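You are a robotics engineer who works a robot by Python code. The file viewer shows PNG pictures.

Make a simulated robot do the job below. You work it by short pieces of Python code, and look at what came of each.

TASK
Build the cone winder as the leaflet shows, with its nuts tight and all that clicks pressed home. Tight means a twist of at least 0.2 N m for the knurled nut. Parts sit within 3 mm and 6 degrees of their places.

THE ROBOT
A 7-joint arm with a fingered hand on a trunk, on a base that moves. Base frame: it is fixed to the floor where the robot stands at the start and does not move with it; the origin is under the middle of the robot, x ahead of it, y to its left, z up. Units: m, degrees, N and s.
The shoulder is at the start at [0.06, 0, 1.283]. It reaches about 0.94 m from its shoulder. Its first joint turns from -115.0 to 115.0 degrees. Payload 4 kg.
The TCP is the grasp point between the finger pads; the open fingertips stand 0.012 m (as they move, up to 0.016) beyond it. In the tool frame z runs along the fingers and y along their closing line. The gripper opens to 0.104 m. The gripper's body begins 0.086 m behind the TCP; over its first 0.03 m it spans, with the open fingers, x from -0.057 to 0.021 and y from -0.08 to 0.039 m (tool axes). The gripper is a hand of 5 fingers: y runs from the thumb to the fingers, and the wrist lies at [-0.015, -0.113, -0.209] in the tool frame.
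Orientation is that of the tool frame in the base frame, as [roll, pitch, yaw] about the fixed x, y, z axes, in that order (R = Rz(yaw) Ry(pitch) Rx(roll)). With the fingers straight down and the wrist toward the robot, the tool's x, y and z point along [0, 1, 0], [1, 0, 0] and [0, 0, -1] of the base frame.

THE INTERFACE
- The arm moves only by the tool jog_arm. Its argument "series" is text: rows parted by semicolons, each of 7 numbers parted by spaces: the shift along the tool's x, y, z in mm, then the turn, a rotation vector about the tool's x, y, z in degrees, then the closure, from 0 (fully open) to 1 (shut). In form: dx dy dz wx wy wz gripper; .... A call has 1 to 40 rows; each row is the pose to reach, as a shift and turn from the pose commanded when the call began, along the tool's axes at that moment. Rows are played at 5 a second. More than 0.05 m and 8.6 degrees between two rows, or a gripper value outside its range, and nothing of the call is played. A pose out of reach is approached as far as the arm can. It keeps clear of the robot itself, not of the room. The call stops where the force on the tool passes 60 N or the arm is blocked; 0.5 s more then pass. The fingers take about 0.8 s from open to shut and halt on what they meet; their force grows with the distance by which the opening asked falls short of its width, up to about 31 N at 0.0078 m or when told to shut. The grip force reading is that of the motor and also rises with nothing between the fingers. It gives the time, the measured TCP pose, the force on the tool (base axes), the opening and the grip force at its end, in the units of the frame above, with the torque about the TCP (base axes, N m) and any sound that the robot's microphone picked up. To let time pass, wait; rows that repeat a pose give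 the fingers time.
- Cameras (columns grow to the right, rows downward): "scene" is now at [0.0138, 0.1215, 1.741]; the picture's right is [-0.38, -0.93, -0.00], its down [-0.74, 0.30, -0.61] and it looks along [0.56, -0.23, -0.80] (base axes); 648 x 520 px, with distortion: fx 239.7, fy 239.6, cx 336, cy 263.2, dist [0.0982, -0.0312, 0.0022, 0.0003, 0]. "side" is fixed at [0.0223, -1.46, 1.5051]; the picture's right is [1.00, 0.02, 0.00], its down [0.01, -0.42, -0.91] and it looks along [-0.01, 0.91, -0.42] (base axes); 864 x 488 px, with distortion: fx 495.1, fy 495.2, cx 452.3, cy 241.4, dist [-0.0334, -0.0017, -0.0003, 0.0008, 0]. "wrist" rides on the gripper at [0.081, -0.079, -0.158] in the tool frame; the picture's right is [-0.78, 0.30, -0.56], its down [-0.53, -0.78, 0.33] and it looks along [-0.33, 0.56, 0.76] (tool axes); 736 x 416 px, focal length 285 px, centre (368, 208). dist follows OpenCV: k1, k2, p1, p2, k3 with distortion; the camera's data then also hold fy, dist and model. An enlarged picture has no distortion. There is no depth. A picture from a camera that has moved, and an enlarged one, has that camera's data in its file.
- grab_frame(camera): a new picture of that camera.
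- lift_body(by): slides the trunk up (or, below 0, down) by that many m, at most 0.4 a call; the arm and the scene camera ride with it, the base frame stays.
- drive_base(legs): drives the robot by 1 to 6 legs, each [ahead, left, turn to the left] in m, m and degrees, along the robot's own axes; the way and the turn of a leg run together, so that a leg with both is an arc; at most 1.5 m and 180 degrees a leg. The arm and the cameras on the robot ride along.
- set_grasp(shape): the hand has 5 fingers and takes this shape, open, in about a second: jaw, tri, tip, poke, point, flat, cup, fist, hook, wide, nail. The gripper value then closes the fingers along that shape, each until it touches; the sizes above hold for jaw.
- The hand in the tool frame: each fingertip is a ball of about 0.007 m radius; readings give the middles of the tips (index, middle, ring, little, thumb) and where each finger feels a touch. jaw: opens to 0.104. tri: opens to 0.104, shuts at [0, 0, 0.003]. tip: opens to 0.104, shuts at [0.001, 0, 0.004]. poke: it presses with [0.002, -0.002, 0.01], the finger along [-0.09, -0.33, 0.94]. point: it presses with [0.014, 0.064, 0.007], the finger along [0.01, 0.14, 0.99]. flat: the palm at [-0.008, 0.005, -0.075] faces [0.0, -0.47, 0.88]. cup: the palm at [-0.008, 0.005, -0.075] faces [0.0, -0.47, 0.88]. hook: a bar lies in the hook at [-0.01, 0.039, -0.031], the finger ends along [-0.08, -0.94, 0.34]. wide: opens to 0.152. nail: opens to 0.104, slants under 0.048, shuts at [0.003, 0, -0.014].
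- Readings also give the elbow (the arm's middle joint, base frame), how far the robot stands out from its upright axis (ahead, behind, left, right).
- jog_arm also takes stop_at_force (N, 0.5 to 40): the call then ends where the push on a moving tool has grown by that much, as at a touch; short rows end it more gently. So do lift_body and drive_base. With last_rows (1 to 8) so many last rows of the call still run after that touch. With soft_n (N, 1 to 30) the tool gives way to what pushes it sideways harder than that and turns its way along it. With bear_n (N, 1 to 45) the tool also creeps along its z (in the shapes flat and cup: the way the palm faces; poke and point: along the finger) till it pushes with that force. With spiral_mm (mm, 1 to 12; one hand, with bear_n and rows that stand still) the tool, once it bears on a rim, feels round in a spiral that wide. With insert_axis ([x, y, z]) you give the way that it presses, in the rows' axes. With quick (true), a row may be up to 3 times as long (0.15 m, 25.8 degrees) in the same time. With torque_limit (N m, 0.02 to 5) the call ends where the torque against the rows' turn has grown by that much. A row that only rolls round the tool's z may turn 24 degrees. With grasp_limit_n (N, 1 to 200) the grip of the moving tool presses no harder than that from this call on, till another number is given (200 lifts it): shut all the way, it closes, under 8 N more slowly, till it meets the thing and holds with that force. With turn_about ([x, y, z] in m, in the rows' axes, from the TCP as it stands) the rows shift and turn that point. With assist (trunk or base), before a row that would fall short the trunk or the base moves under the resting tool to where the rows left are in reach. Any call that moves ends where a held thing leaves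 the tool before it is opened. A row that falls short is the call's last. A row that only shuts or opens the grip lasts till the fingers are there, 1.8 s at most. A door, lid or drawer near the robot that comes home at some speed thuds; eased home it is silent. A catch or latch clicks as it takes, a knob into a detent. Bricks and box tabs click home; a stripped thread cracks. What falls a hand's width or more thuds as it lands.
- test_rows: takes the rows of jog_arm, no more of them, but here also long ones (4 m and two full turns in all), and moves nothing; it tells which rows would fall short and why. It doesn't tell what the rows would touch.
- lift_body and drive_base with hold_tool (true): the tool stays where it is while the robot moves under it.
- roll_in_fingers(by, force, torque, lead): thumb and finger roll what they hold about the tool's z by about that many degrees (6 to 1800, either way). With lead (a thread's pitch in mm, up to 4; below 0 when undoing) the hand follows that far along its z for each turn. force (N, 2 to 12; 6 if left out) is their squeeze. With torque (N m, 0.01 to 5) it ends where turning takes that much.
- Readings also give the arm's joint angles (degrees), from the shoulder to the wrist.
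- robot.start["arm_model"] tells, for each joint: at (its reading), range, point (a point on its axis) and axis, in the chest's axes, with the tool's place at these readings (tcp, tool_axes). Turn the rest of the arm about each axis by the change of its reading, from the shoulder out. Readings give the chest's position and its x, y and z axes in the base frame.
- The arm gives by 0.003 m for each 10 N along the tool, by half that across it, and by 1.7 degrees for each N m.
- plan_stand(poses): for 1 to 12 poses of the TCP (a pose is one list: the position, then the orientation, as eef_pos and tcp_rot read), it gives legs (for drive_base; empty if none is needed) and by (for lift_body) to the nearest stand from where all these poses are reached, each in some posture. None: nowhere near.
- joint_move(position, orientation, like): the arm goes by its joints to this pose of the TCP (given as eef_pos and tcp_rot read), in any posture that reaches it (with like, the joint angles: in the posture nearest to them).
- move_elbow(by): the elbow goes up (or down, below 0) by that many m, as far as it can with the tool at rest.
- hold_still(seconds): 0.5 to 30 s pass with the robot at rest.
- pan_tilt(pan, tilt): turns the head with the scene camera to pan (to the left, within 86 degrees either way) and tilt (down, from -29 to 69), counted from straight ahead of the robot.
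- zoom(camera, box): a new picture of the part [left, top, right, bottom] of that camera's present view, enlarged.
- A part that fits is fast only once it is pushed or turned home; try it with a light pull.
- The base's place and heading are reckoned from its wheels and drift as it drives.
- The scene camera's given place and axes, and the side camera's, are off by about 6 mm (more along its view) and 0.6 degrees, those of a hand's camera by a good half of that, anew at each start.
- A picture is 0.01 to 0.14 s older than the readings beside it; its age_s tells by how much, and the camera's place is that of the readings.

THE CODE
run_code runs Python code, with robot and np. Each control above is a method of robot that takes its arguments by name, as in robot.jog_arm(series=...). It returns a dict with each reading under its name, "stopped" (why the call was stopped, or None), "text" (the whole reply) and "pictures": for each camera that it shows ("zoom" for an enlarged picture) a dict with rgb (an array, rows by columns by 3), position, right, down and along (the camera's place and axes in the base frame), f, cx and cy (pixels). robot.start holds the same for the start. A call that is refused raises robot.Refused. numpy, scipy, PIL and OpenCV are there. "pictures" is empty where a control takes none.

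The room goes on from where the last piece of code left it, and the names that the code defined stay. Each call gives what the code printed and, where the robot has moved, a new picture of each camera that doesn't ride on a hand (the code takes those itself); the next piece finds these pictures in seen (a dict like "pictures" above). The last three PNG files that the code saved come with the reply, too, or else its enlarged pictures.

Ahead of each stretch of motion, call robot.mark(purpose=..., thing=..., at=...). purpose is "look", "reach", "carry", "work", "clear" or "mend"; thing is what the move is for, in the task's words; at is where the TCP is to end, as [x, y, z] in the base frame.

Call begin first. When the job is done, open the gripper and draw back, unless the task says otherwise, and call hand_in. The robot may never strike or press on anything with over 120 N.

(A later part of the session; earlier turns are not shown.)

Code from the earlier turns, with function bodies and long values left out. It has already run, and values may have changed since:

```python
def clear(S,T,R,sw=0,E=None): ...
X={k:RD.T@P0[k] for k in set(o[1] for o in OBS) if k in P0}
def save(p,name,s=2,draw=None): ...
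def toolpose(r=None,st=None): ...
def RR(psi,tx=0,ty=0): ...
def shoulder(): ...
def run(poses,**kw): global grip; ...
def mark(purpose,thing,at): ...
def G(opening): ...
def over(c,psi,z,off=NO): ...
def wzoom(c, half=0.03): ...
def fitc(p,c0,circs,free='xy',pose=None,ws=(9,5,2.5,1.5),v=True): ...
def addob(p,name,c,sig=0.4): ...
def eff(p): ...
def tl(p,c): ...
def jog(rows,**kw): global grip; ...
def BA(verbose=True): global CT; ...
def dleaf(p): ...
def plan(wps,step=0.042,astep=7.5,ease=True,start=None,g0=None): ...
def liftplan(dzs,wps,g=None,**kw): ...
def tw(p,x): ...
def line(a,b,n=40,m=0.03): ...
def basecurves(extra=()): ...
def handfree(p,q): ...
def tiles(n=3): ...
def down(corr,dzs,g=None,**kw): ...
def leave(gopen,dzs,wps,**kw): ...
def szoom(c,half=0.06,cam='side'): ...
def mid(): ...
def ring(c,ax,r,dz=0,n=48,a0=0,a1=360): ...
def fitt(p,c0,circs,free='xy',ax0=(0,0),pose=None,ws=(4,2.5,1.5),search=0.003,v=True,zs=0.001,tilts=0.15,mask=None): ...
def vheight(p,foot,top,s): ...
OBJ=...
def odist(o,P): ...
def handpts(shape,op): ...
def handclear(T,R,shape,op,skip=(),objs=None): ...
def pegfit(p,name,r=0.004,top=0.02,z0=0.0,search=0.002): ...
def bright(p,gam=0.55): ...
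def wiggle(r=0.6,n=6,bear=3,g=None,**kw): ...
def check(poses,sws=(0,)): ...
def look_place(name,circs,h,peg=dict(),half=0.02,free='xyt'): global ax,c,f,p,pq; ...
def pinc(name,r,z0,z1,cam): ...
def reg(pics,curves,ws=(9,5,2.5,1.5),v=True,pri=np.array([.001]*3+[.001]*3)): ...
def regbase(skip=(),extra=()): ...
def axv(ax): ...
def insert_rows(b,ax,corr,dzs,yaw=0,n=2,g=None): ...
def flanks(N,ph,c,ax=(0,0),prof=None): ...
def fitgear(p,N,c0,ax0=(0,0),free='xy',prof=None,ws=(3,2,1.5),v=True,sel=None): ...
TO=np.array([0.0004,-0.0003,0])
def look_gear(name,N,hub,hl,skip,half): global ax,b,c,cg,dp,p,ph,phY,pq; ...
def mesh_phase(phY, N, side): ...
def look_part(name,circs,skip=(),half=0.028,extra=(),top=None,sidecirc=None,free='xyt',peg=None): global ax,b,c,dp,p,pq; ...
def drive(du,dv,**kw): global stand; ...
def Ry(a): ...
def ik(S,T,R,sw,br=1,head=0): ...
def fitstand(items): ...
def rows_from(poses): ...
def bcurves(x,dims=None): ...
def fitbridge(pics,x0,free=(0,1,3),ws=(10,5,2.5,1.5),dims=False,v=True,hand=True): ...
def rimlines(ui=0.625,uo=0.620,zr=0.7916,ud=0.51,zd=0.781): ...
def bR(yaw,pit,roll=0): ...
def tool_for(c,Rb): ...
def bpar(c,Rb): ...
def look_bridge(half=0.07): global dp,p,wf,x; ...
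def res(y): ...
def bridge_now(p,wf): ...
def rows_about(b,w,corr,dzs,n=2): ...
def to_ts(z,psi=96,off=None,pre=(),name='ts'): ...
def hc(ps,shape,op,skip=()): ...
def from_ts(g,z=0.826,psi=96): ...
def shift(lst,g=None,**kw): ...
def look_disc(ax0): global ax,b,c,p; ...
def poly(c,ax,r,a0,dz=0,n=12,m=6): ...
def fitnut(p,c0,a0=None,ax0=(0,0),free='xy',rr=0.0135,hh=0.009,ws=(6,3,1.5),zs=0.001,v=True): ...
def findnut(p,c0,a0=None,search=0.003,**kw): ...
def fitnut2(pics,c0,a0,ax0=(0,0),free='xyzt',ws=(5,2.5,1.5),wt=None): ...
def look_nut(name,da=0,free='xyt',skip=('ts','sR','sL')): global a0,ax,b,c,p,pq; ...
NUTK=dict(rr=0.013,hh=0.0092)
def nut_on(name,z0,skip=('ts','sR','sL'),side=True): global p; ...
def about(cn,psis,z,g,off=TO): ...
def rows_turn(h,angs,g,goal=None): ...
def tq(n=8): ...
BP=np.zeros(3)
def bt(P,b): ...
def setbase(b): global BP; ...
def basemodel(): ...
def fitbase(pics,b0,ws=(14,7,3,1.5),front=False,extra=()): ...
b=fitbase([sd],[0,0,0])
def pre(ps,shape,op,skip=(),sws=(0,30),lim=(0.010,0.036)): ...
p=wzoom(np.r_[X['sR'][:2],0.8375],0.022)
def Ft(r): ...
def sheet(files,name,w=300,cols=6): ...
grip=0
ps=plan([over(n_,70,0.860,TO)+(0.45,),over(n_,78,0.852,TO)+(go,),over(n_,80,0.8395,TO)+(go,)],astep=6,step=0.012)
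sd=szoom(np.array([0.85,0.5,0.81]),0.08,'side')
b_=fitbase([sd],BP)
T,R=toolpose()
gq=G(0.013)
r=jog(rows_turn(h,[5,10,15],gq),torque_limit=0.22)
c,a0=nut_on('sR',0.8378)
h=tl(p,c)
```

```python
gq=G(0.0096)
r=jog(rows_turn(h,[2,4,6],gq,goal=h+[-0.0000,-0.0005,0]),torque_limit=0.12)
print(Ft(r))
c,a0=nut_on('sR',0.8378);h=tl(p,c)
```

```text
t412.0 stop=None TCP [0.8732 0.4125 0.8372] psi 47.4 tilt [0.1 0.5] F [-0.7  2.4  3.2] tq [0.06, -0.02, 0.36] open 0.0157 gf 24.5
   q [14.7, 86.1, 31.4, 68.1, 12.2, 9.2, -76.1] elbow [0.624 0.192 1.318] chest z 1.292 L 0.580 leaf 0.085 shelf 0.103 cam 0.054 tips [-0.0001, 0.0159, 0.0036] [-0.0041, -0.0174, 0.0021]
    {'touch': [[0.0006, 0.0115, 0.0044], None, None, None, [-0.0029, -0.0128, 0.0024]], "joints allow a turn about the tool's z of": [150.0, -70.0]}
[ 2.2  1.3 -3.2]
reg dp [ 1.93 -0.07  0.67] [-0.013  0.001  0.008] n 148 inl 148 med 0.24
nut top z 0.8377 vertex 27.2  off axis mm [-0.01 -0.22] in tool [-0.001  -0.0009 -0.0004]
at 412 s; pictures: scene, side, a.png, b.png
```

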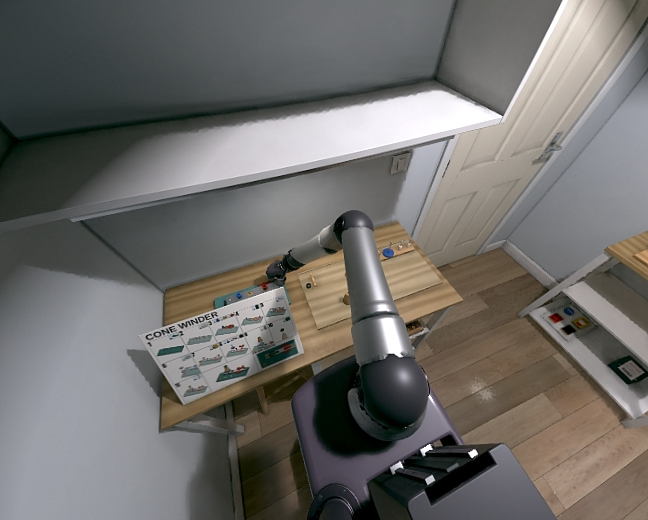

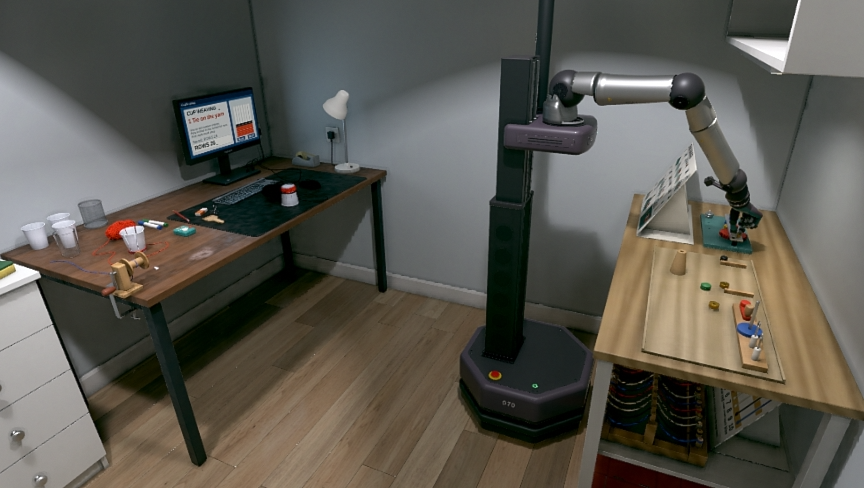

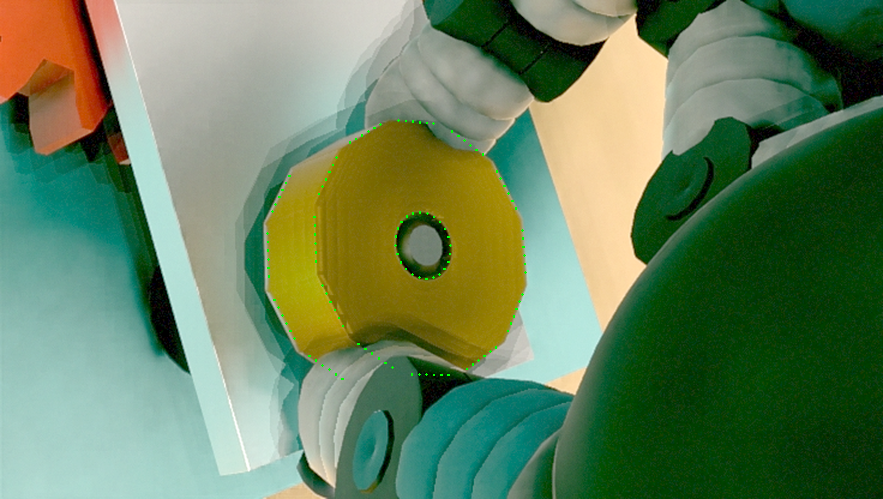

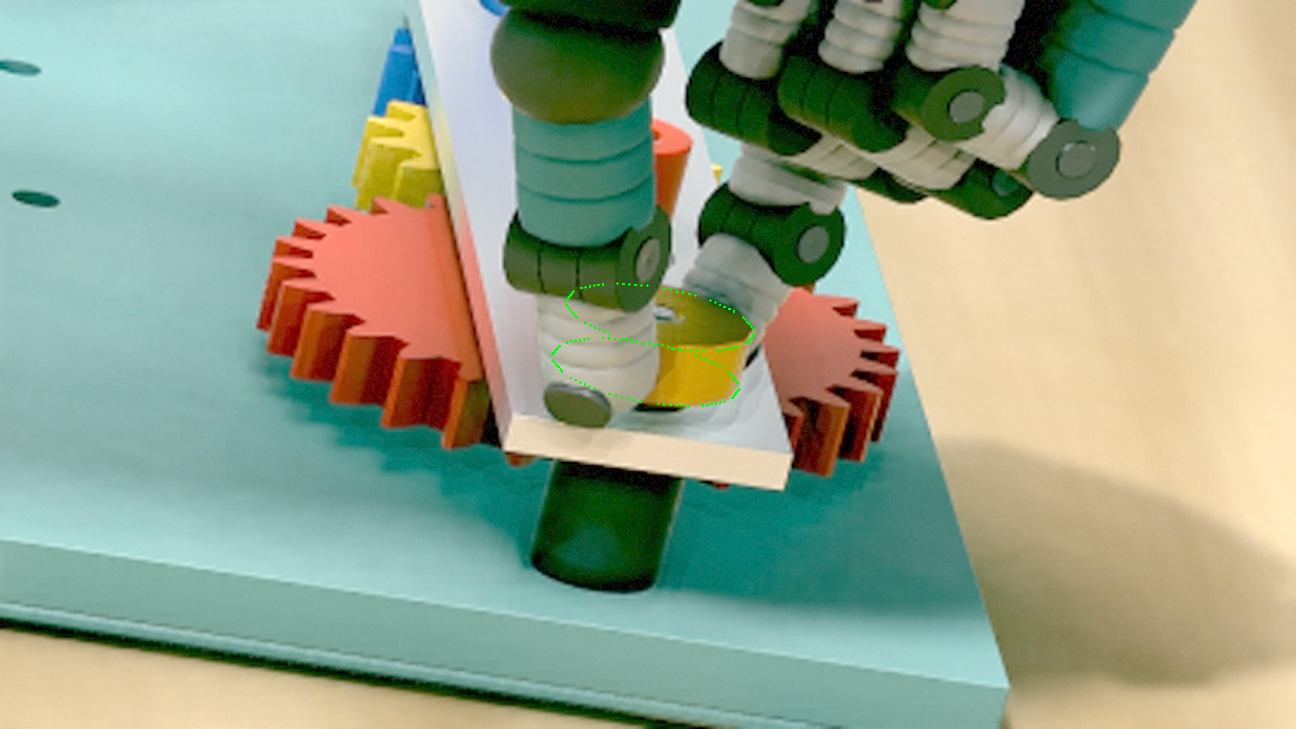

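```python
print(NUTK); print({k:np.round(v,4) for k,v in X.items() if 'nut' in k},{k:v for k,v in OBJ.items()})
pq=szoom(np.r_[X['nut2'][:2],0.797],0.02)
c2,ax2,a2=findnut(pq,np.r_[X['nut2'][:2],0.8007],None,free='xy');save(bright(pq),'a',1.2,pq['draw']);print(c2,a2)
pq=szoom(np.r_[X['nut3'][:2],0.797],0.02)
c3,ax3,a3=findnut(pq,np.r_[X['nut3'][:2],0.8007],None,free='xy');save(bright(pq),'b',1.2,pq['draw']);print(c3,a3)
```

```text
{'rr': 0.013, 'hh': 0.0092}
{'nut2': array([0.8224, 0.095 , 0.8007]), 'nut1': array([0.8873, 0.2935, 0.8007]), 'nut3': array([ 0.7875, -0.0351,  0.8007])} {'bar1': ('box', 0.8225, 0.897, 0.2528, 0.2618, 0.798), 'bar2': ('box', 0.8215, 0.896, 0.063, 0.072, 0.798), 'rim': ('box', 0.9145, 0.921, -0.31, 0.32, 0.7912), 'rack': ('box', 0.834, 0.884, -0.287, -0.012, 0.7998), 'green': ('cyl', 0.7705, 0.072, 0.015, 0.8002), 'nut2': ('cyl', np.float64(0.8220439798483767), np.float64(0.09561089145795146), 0.0135, np.float64(0.8005792109815048)), 'nut3': ('cyl', np.float64(0.7872432667270024), np.float64(-0.03455431505604533), 0.0135, np.float64(0.8006846577681567)), 'black': ('cyl', 0.833, 0.288, 0.0115, 0.8032), 'cone': ('cyl', np.float64(0.696829210803837), np.float64(0.1501205233833013), 0.021, np.float64(0.8566772445628441)), 'crankh': ('cyl', 0.859, -0.033, 0.012, 0.82), 'crankk': ('cyl', 0.859, -0.086, 0.01, 0.84), 'plat': ('cyl', np.float64(0.858747378912295), np.float64(-0.14661856959453157), 0.027, 0.809), 'shaft': ('cyl', np.float64(0.858747378912295), np.float64(-0.14661856959453157), 0.004, np.float64(0.8873037072341872)), 'g1b': ('cyl', np.float64(0.8588934105001714), np.float64(-0.21177064573808796), 0.007, 0.831), 'g1r': ('box', np.float64(0.8568934105001714), np.float64(0.8608934105001714), np.float64(-0.22027064573808797), np.float64(-0.20327064573808795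), 0.872), 'g2b': ('cyl', np.float64(0.8585478512379283), np.float64(-0.26210248112753937), 0.007, 0.831), 'g2r': ('box', np.float64(0.8565478512379283), np.float64(0.8605478512379283), np.float64(-0.2706024811275394), np.float64(-0.25360248112753936), 0.872), 'hubB': ('cyl', np.float64(0.8753328353282329), np.float64(0.5797932883264723), 0.009, 0.8425), 'hubR': ('cyl', np.float64(0.8749270290099445), np.float64(0.4720194251506429), 0.009, 0.8425), 'gB': ('cyl', np.float64(0.8753328353282329), np.float64(0.5797932883264723), 0.0206, 0.8137), 'gR': ('cyl', np.float64(0.8749270290099445), np.float64(0.4720194251506429), 0.0446, 0.8137), 'gY': ('cyl', np.float64(0.8752614677085261), np.float64(0.5379197846026152), 0.0266, 0.8137), 'pY': ('cyl', np.float64(0.8752614677085261), np.float64(0.5379197846026152), 0.004, 0.8333), 'sL': ('cyl', np.float64(0.8757023976391847), np.float64(0.6199640097797874), 0.003, 0.838), 'sR': ('cyl', np.float64(0.87481341336774), np.float64(0.4099760361916637), 0.003, 0.838), 'ts': ('cyl', np.float64(0.8078613764143764), np.float64(0.6603978573108173), 0.003, 0.8235), 'bridge': ('box', 0.855, 0.8935, 0.396, 0.6355, 0.825), 'discs': ('cyl', np.float64(0.8079955020296895), np.float64(0.6607824689564304), 0.015, 0.8097)}
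nut [0.8224 0.0947 0.8007] tilt [0. 0.] vertex at 4.1 r,h,hole [0.013  0.0092 0.0033] inl 80 100
[0.8224 0.0947 0.8007] 4.077563793507666
nut [ 0.7875 -0.0354  0.8007] tilt [0. 0.] vertex at 6.7 r,h,hole [0.013  0.0092 0.0033] inl 97 111
[ 0.7875 -0.0354  0.8007] 6.731587760375755
at 412 s; pictures: a.png, b.png
```

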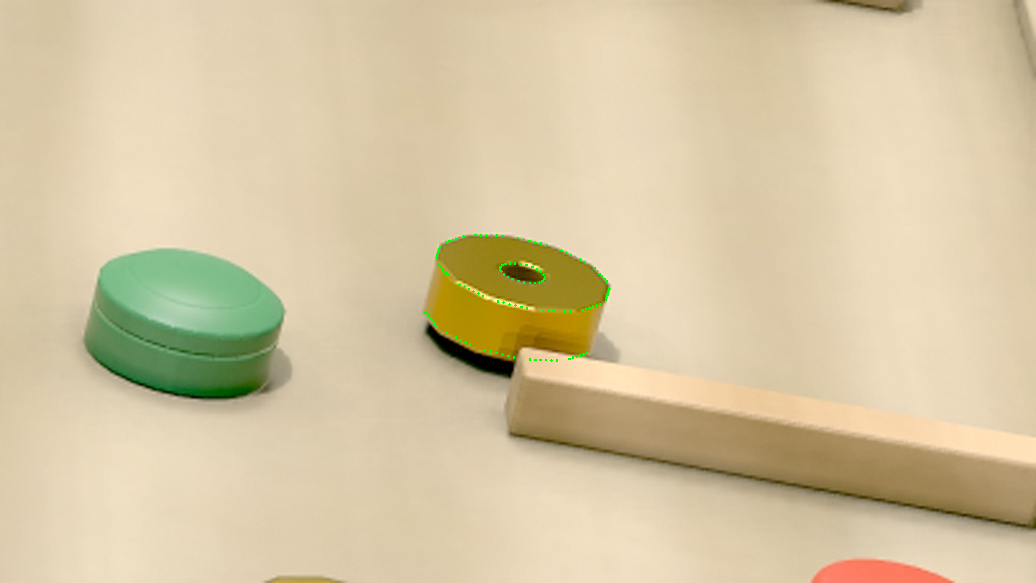

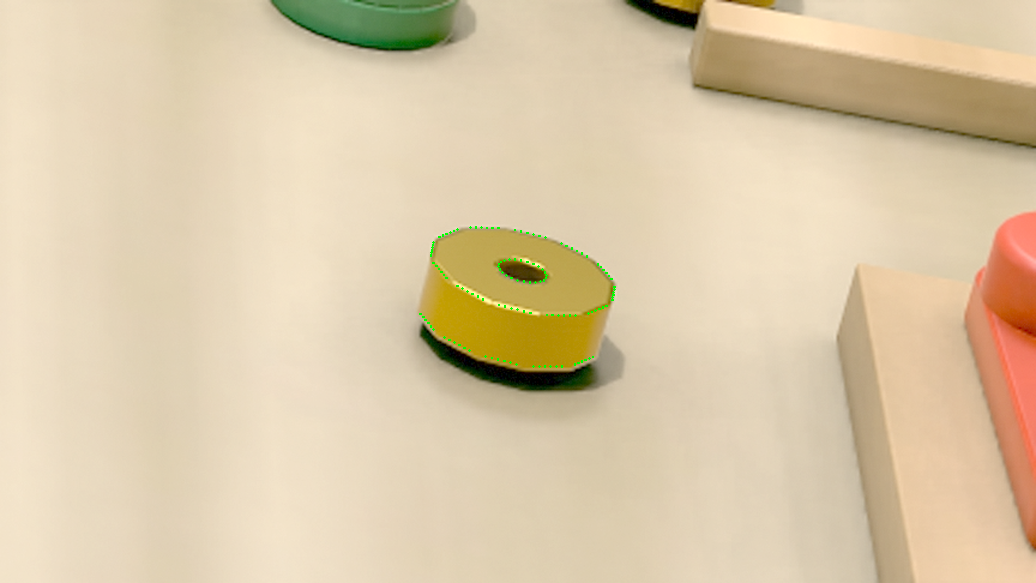

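```python
OBJ['nutR']=('cyl',X['sR'][0],X['sR'][1],0.013,0.8378)
go=G(0.034);n2=X['nut2']
print(handclear(np.array(over(n2,49,0.801,TO)[:3]),RR(49),'tip',0.034,skip=('nut2',)))
ps=leave(go,[0.005,0.016],[(0.868,0.37,0.862,48,go),(0.832,0.17,0.845,49,go),over(n2,49,0.822,TO)+(go,),over(n2,49,0.8155,TO)+(go,)])
pre(ps[2:],'tip',0.034,skip=('sR','nutR','bridge'))
mark('reach','second knurled nut',over(n2,49,0.801,TO));r=run(ps,grasp_limit_n=8)
T,R=toolpose()
p=wzoom(n2,0.028);c,ax,a0=findnut(p,n2,4.1,free='xyz',search=0.005);print(tl(p,c));save(bright(p),'a',1.2,p['draw'])
pq=szoom(np.r_[X['sR'][:2],0.833],0.02);cR,_,aR_=findnut(pq,np.r_[X['sR'][:2],0.8378],None,free='xy');save(bright(pq),'b',1.2,pq['draw'])
```

```text
[(np.float64(7.1), 'bar2', 'thumb'), (np.float64(11.5), 'green', 'thumb'), (np.float64(59.2), 'rim', 'ring')]
rows 11 Lmax 0.613 leaf 0.084 shelf 0.074 cam 0.042 hand (np.float64(8.1), 'nut2', 'index')
t415.7 stop=None TCP [0.8198 0.0941 0.8145] psi 48.4 tilt [-0.2 -0.2] F [ 0.8  0.1 -0.2] tq [-0.02, 0.02, 0.01] open 0.0384 gf 0.0
   q [49.5, 92.0, 35.6, 59.8, 2.5, 33.1, -99.8] elbow [0.51  0.013 1.276] chest z 1.2895 L 0.608 leaf 0.332 shelf 0.212 cam 0.311 tips [-0.0004, 0.0253, 0.004] [-0.0005, -0.0249, 0.0033]
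    {"joints allow a turn about the tool's z of": [200.0, -50.0]}
nut [0.8212 0.0962 0.8007] tilt [0. 0.] vertex at 3.9 r,h,hole [0.013  0.0092 0.0033] inl 70 89
[0.0009 0.0015 0.0137]
nut [0.8759 0.4091 0.8378] tilt [0. 0.] vertex at 13.7 r,h,hole [0.013  0.0092 0.0033] inl 22 31
at 416 s; pictures: scene, side, a.png, b.png
```

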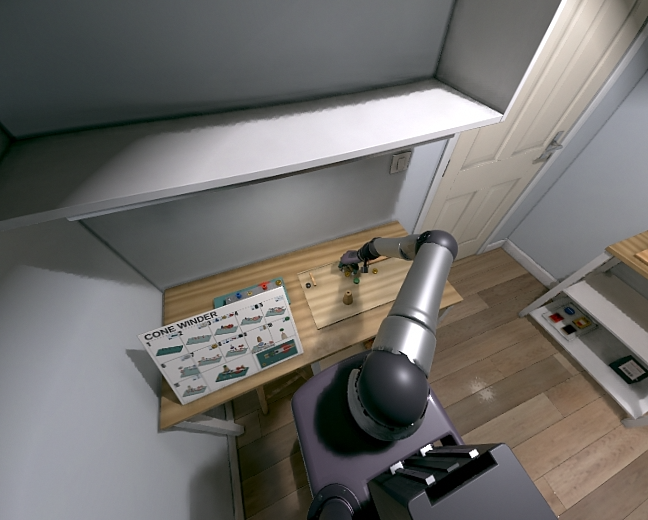

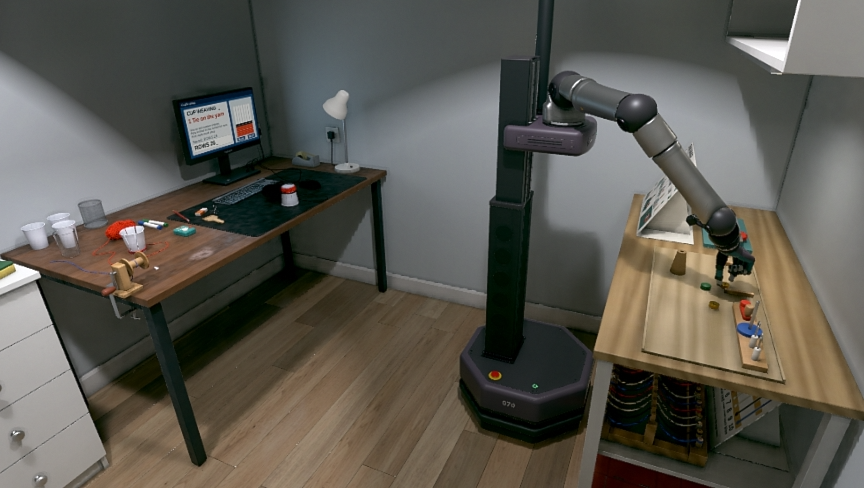

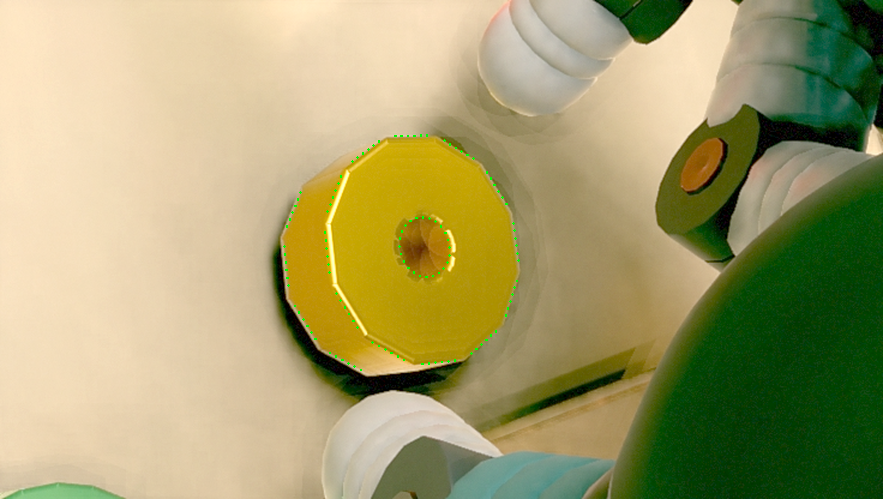

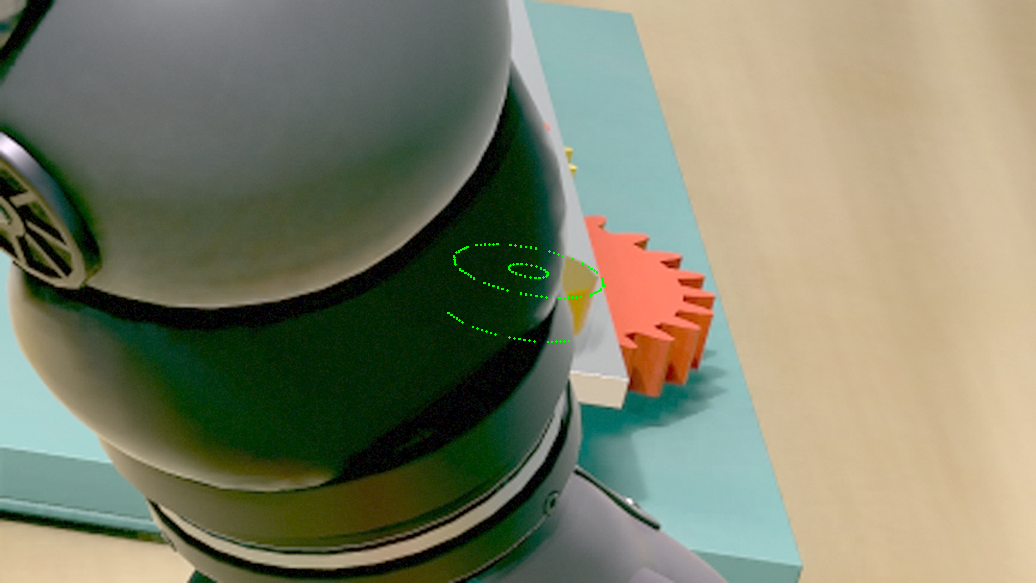

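```python
h=tl(p,c);dx,dy=(h[:2]-[0,0.0])*1e3
r=jog([[dx,dy,6,0,0,0.4,go],[dx,dy,11,0,0,0.4,go],[dx,dy,13.4,0,0,0.4,go],[dx,dy,13.4,0,0,0.4,1]],grasp_limit_n=8)
p=wzoom(n2,0.028);c,ax,a0=findnut(p,c,3.9,free='xyt',search=0.003);held=tl(p,c);print(held);save(bright(p),'a',1.2,p['draw'])
```

```text
t418.0 stop=None TCP [0.8214 0.0964 0.8036] psi 48.4 tilt [-0.2 -0.3] F [ 0.2 -0.8 -0.2] tq [-0.04, 0.0, 0.0] open 0.0242 gf 7.8
   q [49.0, 93.8, 35.6, 58.1, 2.4, 33.0, -100.3] elbow [0.512 0.016 1.266] chest z 1.2895 L 0.613 leaf 0.332 shelf 0.217 cam 0.309 tips [0.0006, 0.0181, 0.0041] [0.0, -0.0192, 0.0033]
    {'touch': [[0.001, 0.0129, 0.0033], None, None, None, [0.0004, -0.0131, 0.003]], "joints allow a turn about the tool's z of": [200.0, -50.0]}
nut [0.8217 0.0949 0.8007] tilt [0.5 1.3] vertex at 5.1 r,h,hole [0.013  0.0092 0.0033] inl 85 108
[ 0.0008 -0.0003  0.0005]
at 418 s; pictures: scene, side, a.png
```

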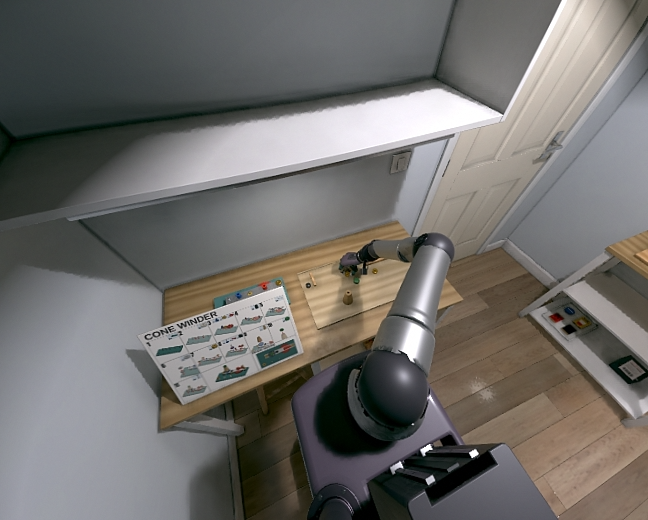

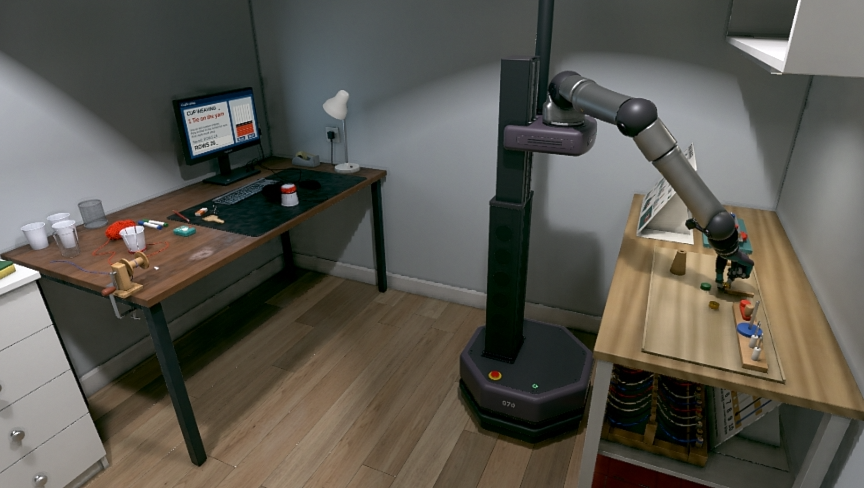

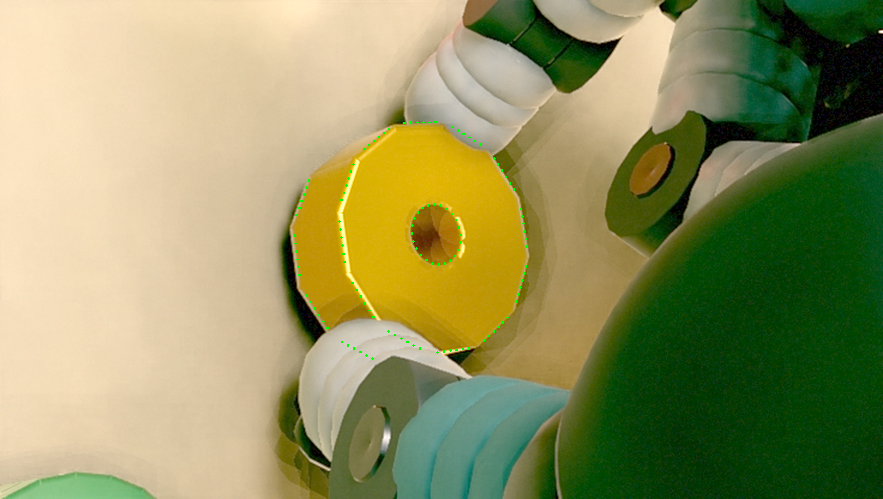

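```python
del OBJ['nut2']
S=shoulder()
for ps_ in (20,25,30,35,40,45,50,55,60):
    t=np.array(over(X['sL'],ps_,0.838,TO)[:3]);print(ps_,np.round([clear(S,t,RR(ps_),sw) for sw in (0,30)],3).tolist(),handclear(t,RR(ps_),'tip',0.034,skip=('sL','bridge'))[:2])
t=over(X['sL'],44,0.8555,held)
ps=liftplan([0.004,0.014],[(0.835,0.14,0.85,48,1),(0.880,0.36,0.868,47,1),(0.884,0.56,0.868,45,1),(t[0]+0.002,t[1]-0.002,0.861,44,1),(*t,1)])
pre(ps[2:],'tip',0.024,skip=('sL',))
```

```text
20 [[0.619, 0.015, 0.135, 0.066], [0.619, 0.017, 0.119, 0.066]] [(np.float64(19.8), 'gB', 'thumb'), (np.float64(21.2), 'hubB', 'thumb')]
25 [[0.619, 0.019, 0.132, 0.062], [0.619, 0.021, 0.118, 0.062]] [(np.float64(18.6), 'gB', 'thumb'), (np.float64(19.1), 'hubB', 'thumb')]
30 [[0.62, 0.024, 0.13, 0.059], [0.62, 0.025, 0.117, 0.059]] [(np.float64(17.0), 'hubB', 'thumb'), (np.float64(17.3), 'gB', 'thumb')]
35 [[0.622, 0.028, 0.129, 0.057], [0.622, 0.03, 0.117, 0.057]] [(np.float64(14.8), 'hubB', 'thumb'), (np.float64(16.3), 'gB', 'thumb')]
40 [[0.625, 0.033, 0.128, 0.056], [0.625, 0.035, 0.118, 0.056]] [(np.float64(12.6), 'hubB', 'thumb'), (np.float64(15.3), 'gB', 'thumb')]
45 [[0.629, 0.038, 0.127, 0.055], [0.629, 0.04, 0.119, 0.055]] [(np.float64(10.2), 'hubB', 'thumb'), (np.float64(14.5), 'gB', 'thumb')]
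50 [[0.634, 0.043, 0.128, 0.056], [0.634, 0.045, 0.121, 0.056]] [(np.float64(7.9), 'hubB', 'thumb'), (np.float64(13.9), 'gB', 'thumb')]
55 [[0.639, 0.048, 0.129, 0.057], [0.639, 0.049, 0.124, 0.057]] [(np.float64(5.5), 'hubB', 'thumb'), (np.float64(13.5), 'gB', 'thumb')]
60 [[0.645, 0.053, 0.131, 0.059], [0.645, 0.054, 0.128, 0.059]] [(np.float64(3.3), 'hubB', 'thumb'), (np.float64(13.3), 'gB', 'thumb')]
rows 15 Lmax 0.622 leaf 0.048 shelf 0.074 cam 0.047 hand (np.float64(12.9), 'hubB', 'thumb')
at 418 s; pictures: scene, side
```

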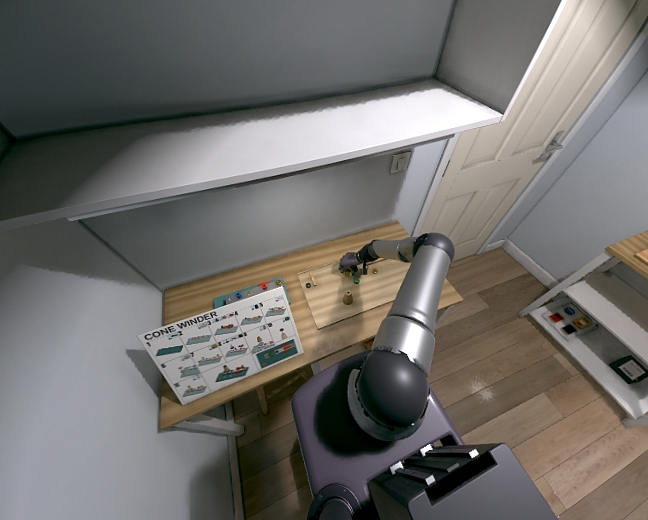

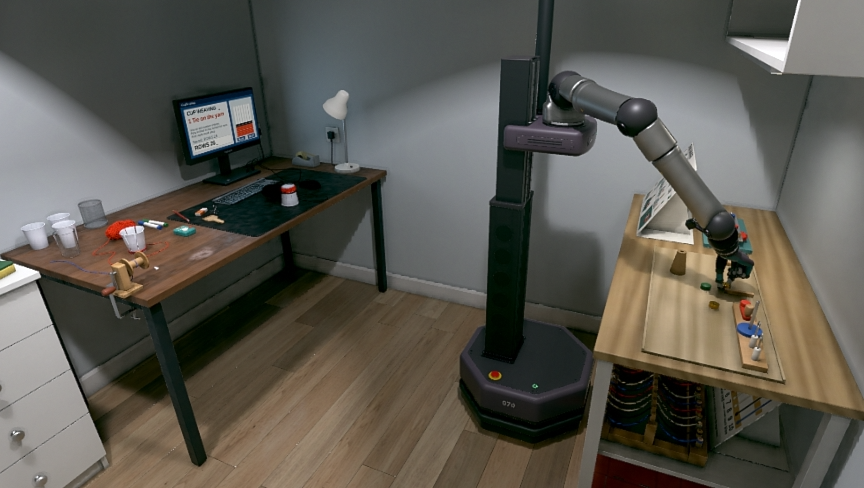

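```python
mark('carry','second knurled nut',over(X['sL'],44,0.842,held));r=run(ps)
print(X['sLT'])
look_nut('sL',da=-4.4)
```

```text
t422.0 stop=None TCP [0.8789 0.6213 0.8543] psi 44.1 tilt [ 0. -0.] F [ 0.3 -0.2 -0.4] tq [0.03, -0.03, 0.01] open 0.0236 gf 8.5
   q [-18.7, 84.6, 14.1, 54.8, 18.9, 7.6, -46.0] elbow [0.615 0.392 1.323] chest z 1.2885 L 0.623 leaf 0.050 shelf 0.107 cam 0.050 tips [0.0002, 0.0185, 0.0038] [-0.0006, -0.0173, 0.0024]
    {'touch': [[0.0014, 0.0132, 0.0033], None, None, None, [-0.0034, -0.0119, 0.0012]], "joints allow a turn about the tool's z of": [60.0, -50.0]}
[0.876  0.6203 0.838 ]
reg dp [-0.06 -0.71  1.24] [ 0.025  0.008 -0.042] n 78 inl 77 med 0.25
nut [0.8802 0.619  0.8523] tilt [-0.6  1.8] vertex at 8.0 r,h,hole [0.013  0.0092 0.0033] inl 94 118
held [-0.0004 -0.      0.0005]
bottom err mm [ 3.7573 -1.4477  1.3683]
at 422 s; pictures: scene, side, a.png, b.png
```

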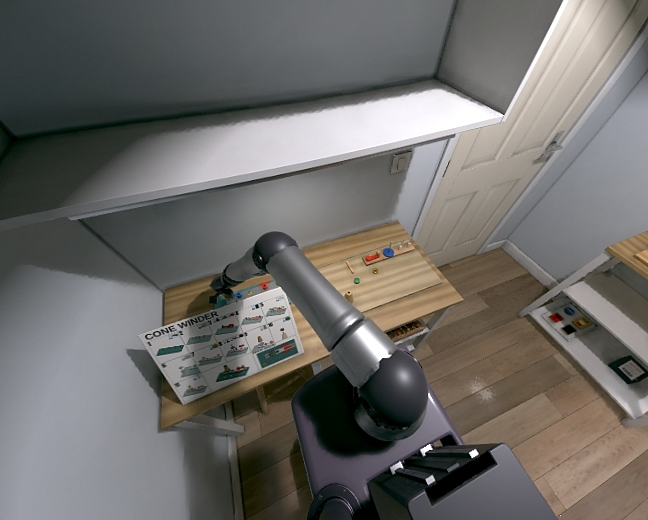

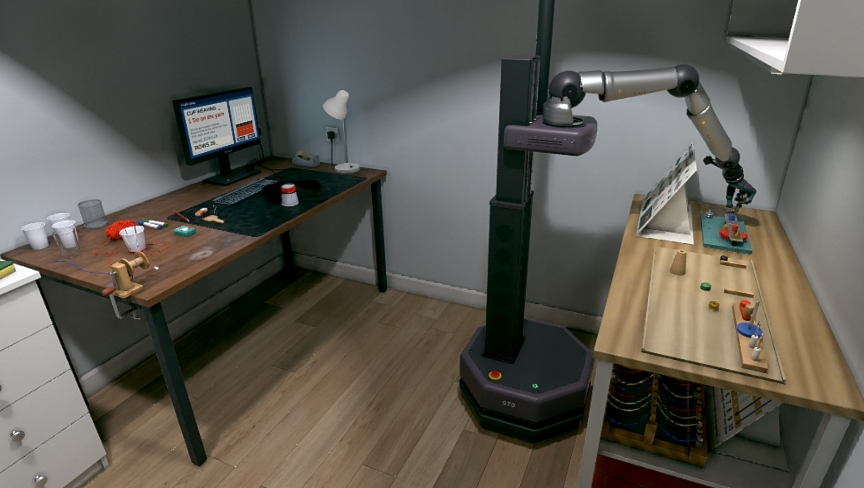

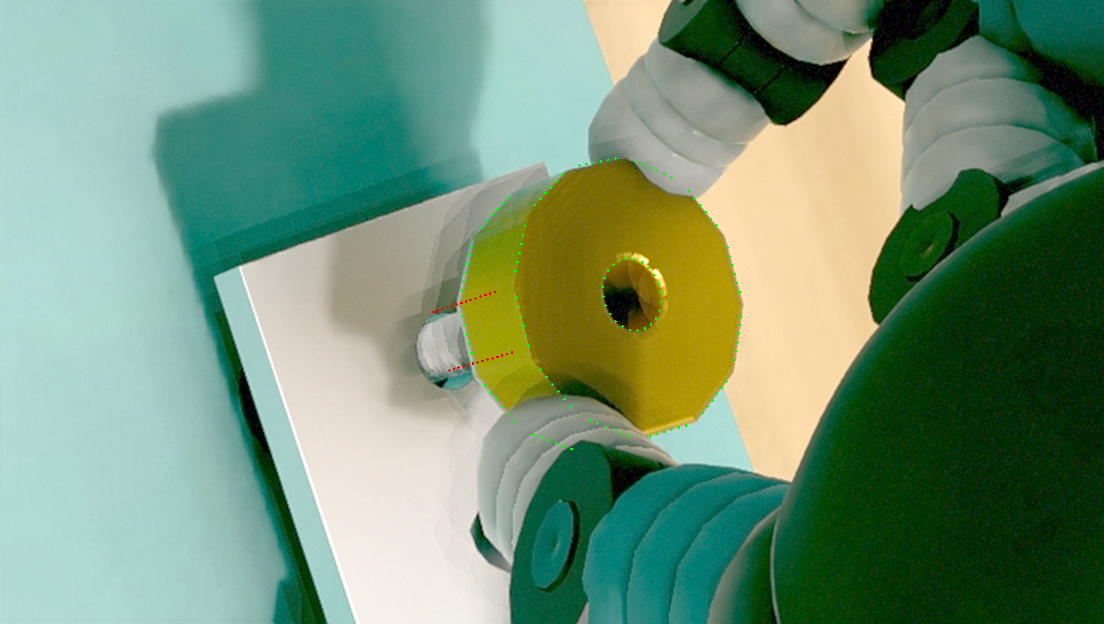

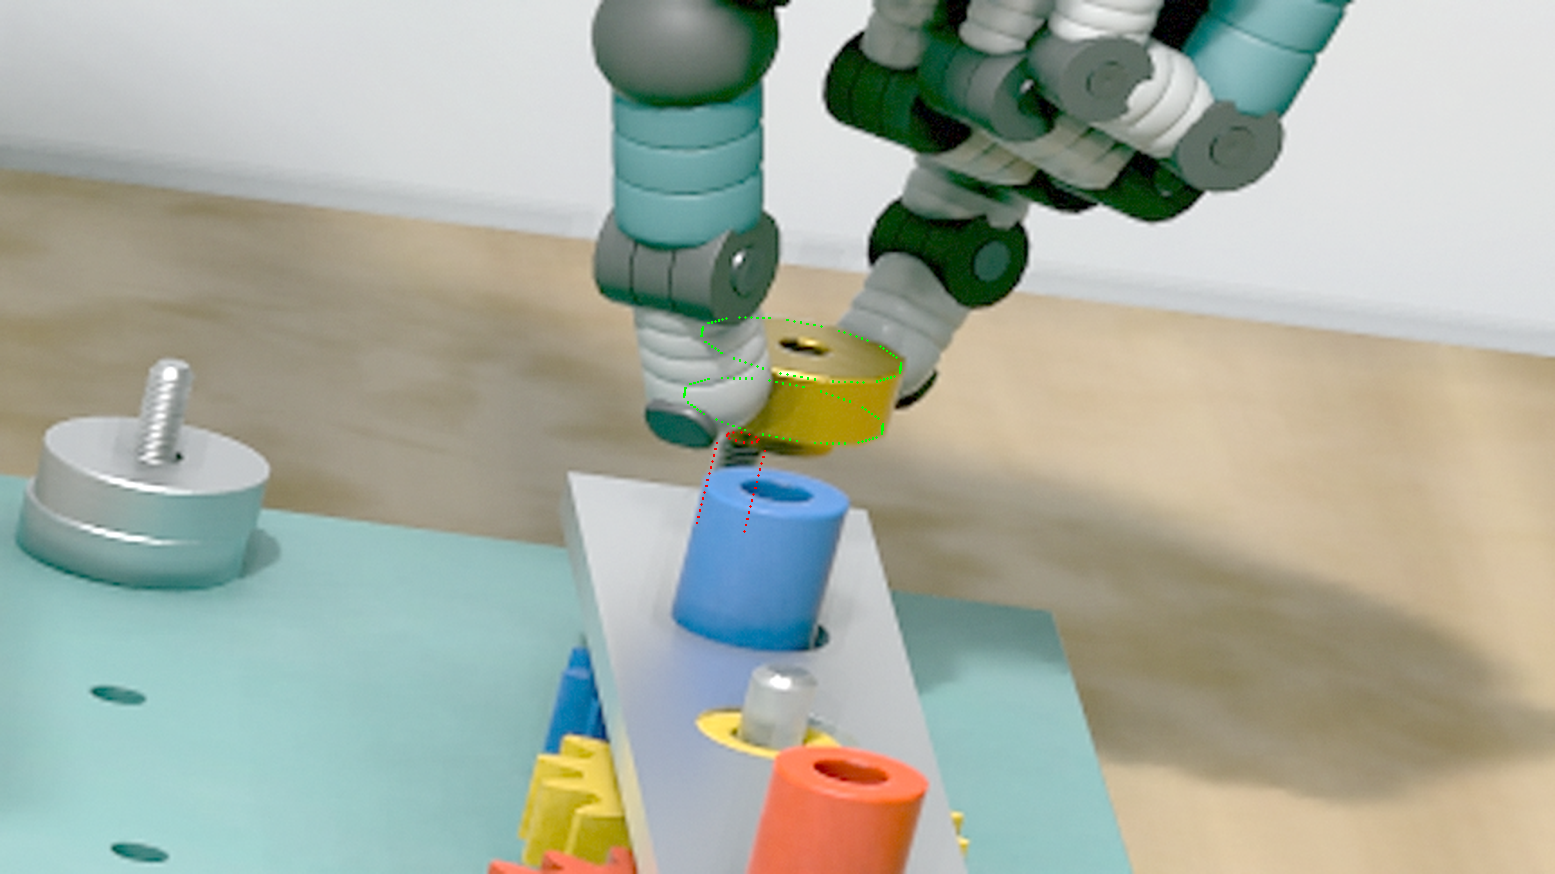

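```python
held=tl(p,c);e=(b-X['sLT'])*1e3
r=shift([(-e[0]*0.6,-e[1]*0.6,-0.3),(-e[0],-e[1],0)])
look_nut('sL')
```

```text
t423.6 stop=None TCP [0.8748 0.6216 0.8537] psi 44.1 tilt [ 0.  -0.1] F [ 0.2 -0.6 -0.2] tq [0.02, 0.02, -0.03] open 0.0228 gf 8.5
   q [-18.7, 84.2, 14.3, 55.9, 18.8, 6.8, -46.0] elbow [0.614 0.39  1.324] chest z 1.2885 L 0.620 leaf 0.047 shelf 0.107 cam 0.046 tips [0.0006, 0.0174, 0.0038] [0.0, -0.0173, 0.0032]
    {'touch': [[0.0009, 0.0129, 0.0042], None, None, None, [-0.002, -0.0128, 0.003]], "joints allow a turn about the tool's z of": [60.0, -50.0]}
reg dp [ 0.42 -0.07  2.82] [ 0.005  0.011 -0.376] n 77 inl 77 med 0.20
nut [0.8757 0.6199 0.8514] tilt [0.5 1.5] vertex at 6.0 r,h,hole [0.013  0.0092 0.0033] inl 84 112
held [ 0.0004 -0.0005  0.0005]
bottom err mm [-0.6689 -0.3068  0.4587]
at 424 s; pictures: scene, side, a.png, b.png
```

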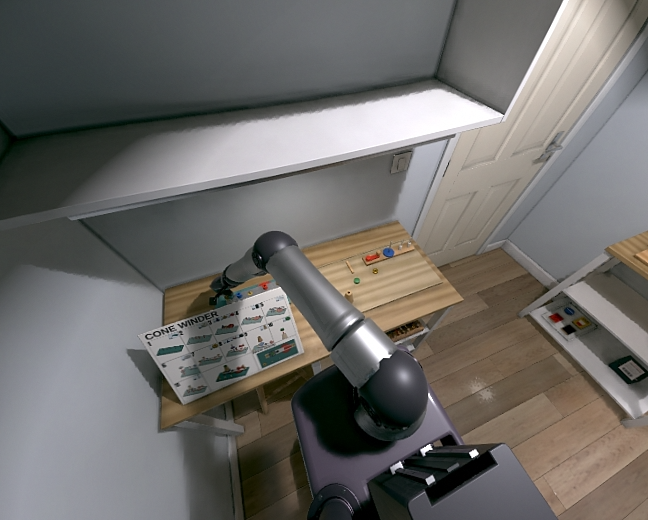

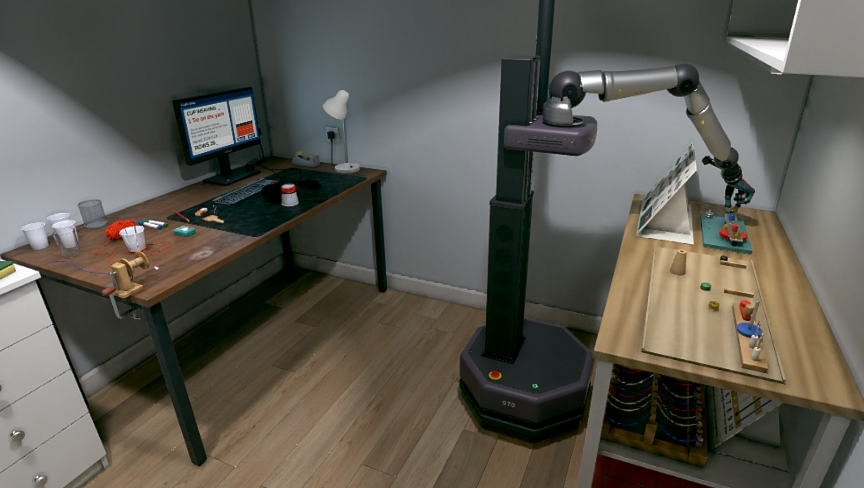

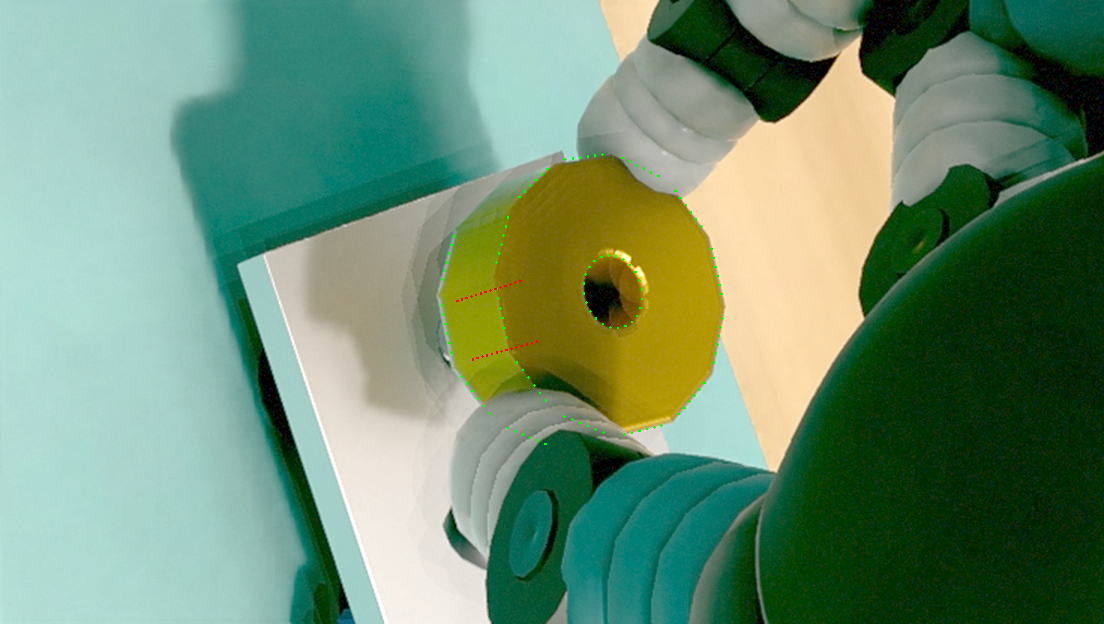

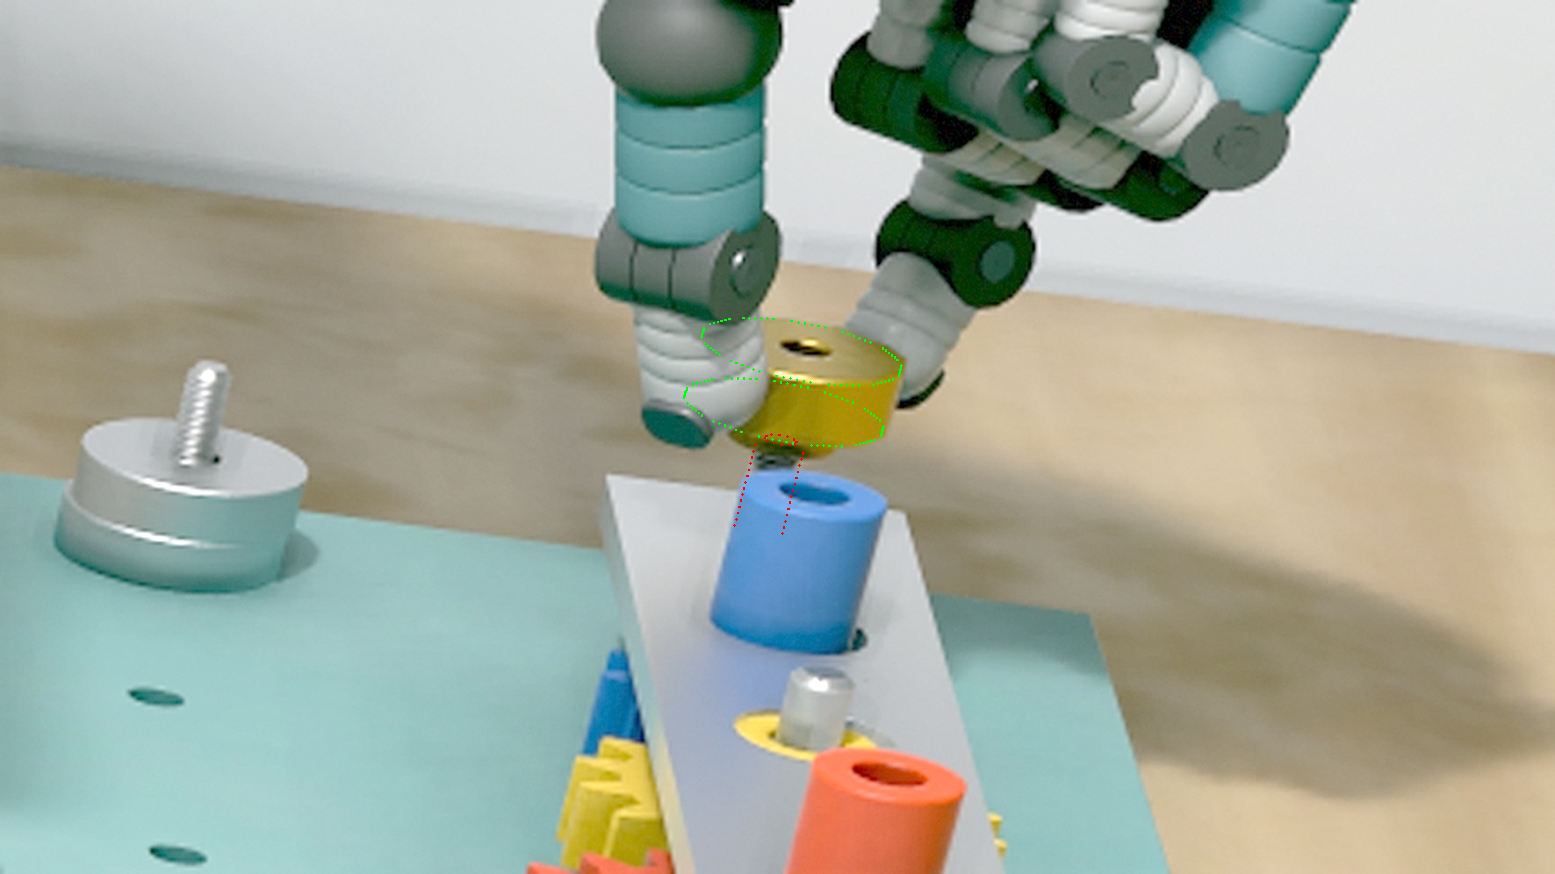

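```python
held=tl(p,c)
r=shift([(0.3,0.1,dz) for dz in (1,2.5,4,6,8,9.5,11,12)],stop_at_force=2.5)
look_nut('sL')
```

```text
t425.9 stop=stopped in row 8: the force on the tool changed by as much as was asked; the commanded pose now lies on the row's line, as far along as the tool got TCP [0.8748 0.6219 0.8437] psi 44.1 tilt [ 0.  -0.1] F [-0.5 -1.2  1.3] tq [0.0, 0.0, -0.01] open 0.0224 gf 7.5
   q [-18.7, 85.8, 14.5, 54.4, 18.5, 6.7, -46.2] elbow [0.613 0.391 1.313] chest z 1.2885 L 0.624 leaf 0.041 shelf 0.115 cam 0.051 tips [0.0, 0.0172, 0.0029] [-0.0003, -0.0188, 0.0038]
    {'touch': [[0.001, 0.0123, 0.0025], None, None, None, [-0.0014, -0.0132, 0.0032]], "joints allow a turn about the tool's z of": [60.0, -50.0], 'stopped in row 8': "the force on the tool changed by as much as was asked; the commanded pose now lies on the row's line, as far along as the tool got"}
reg dp [1.32 0.21 0.95] [ 0.01   0.011 -0.206] n 77 inl 77 med 0.20
nut [0.8753 0.6199 0.842 ] tilt [0.1 1. ] vertex at 8.1 r,h,hole [0.013  0.0092 0.0033] inl 74 98
held [ 0.0011 -0.001   0.0005]
bottom err mm [-0.9928 -0.3943 -8.9809]
at 426 s; pictures: scene, side, a.png, b.png
```

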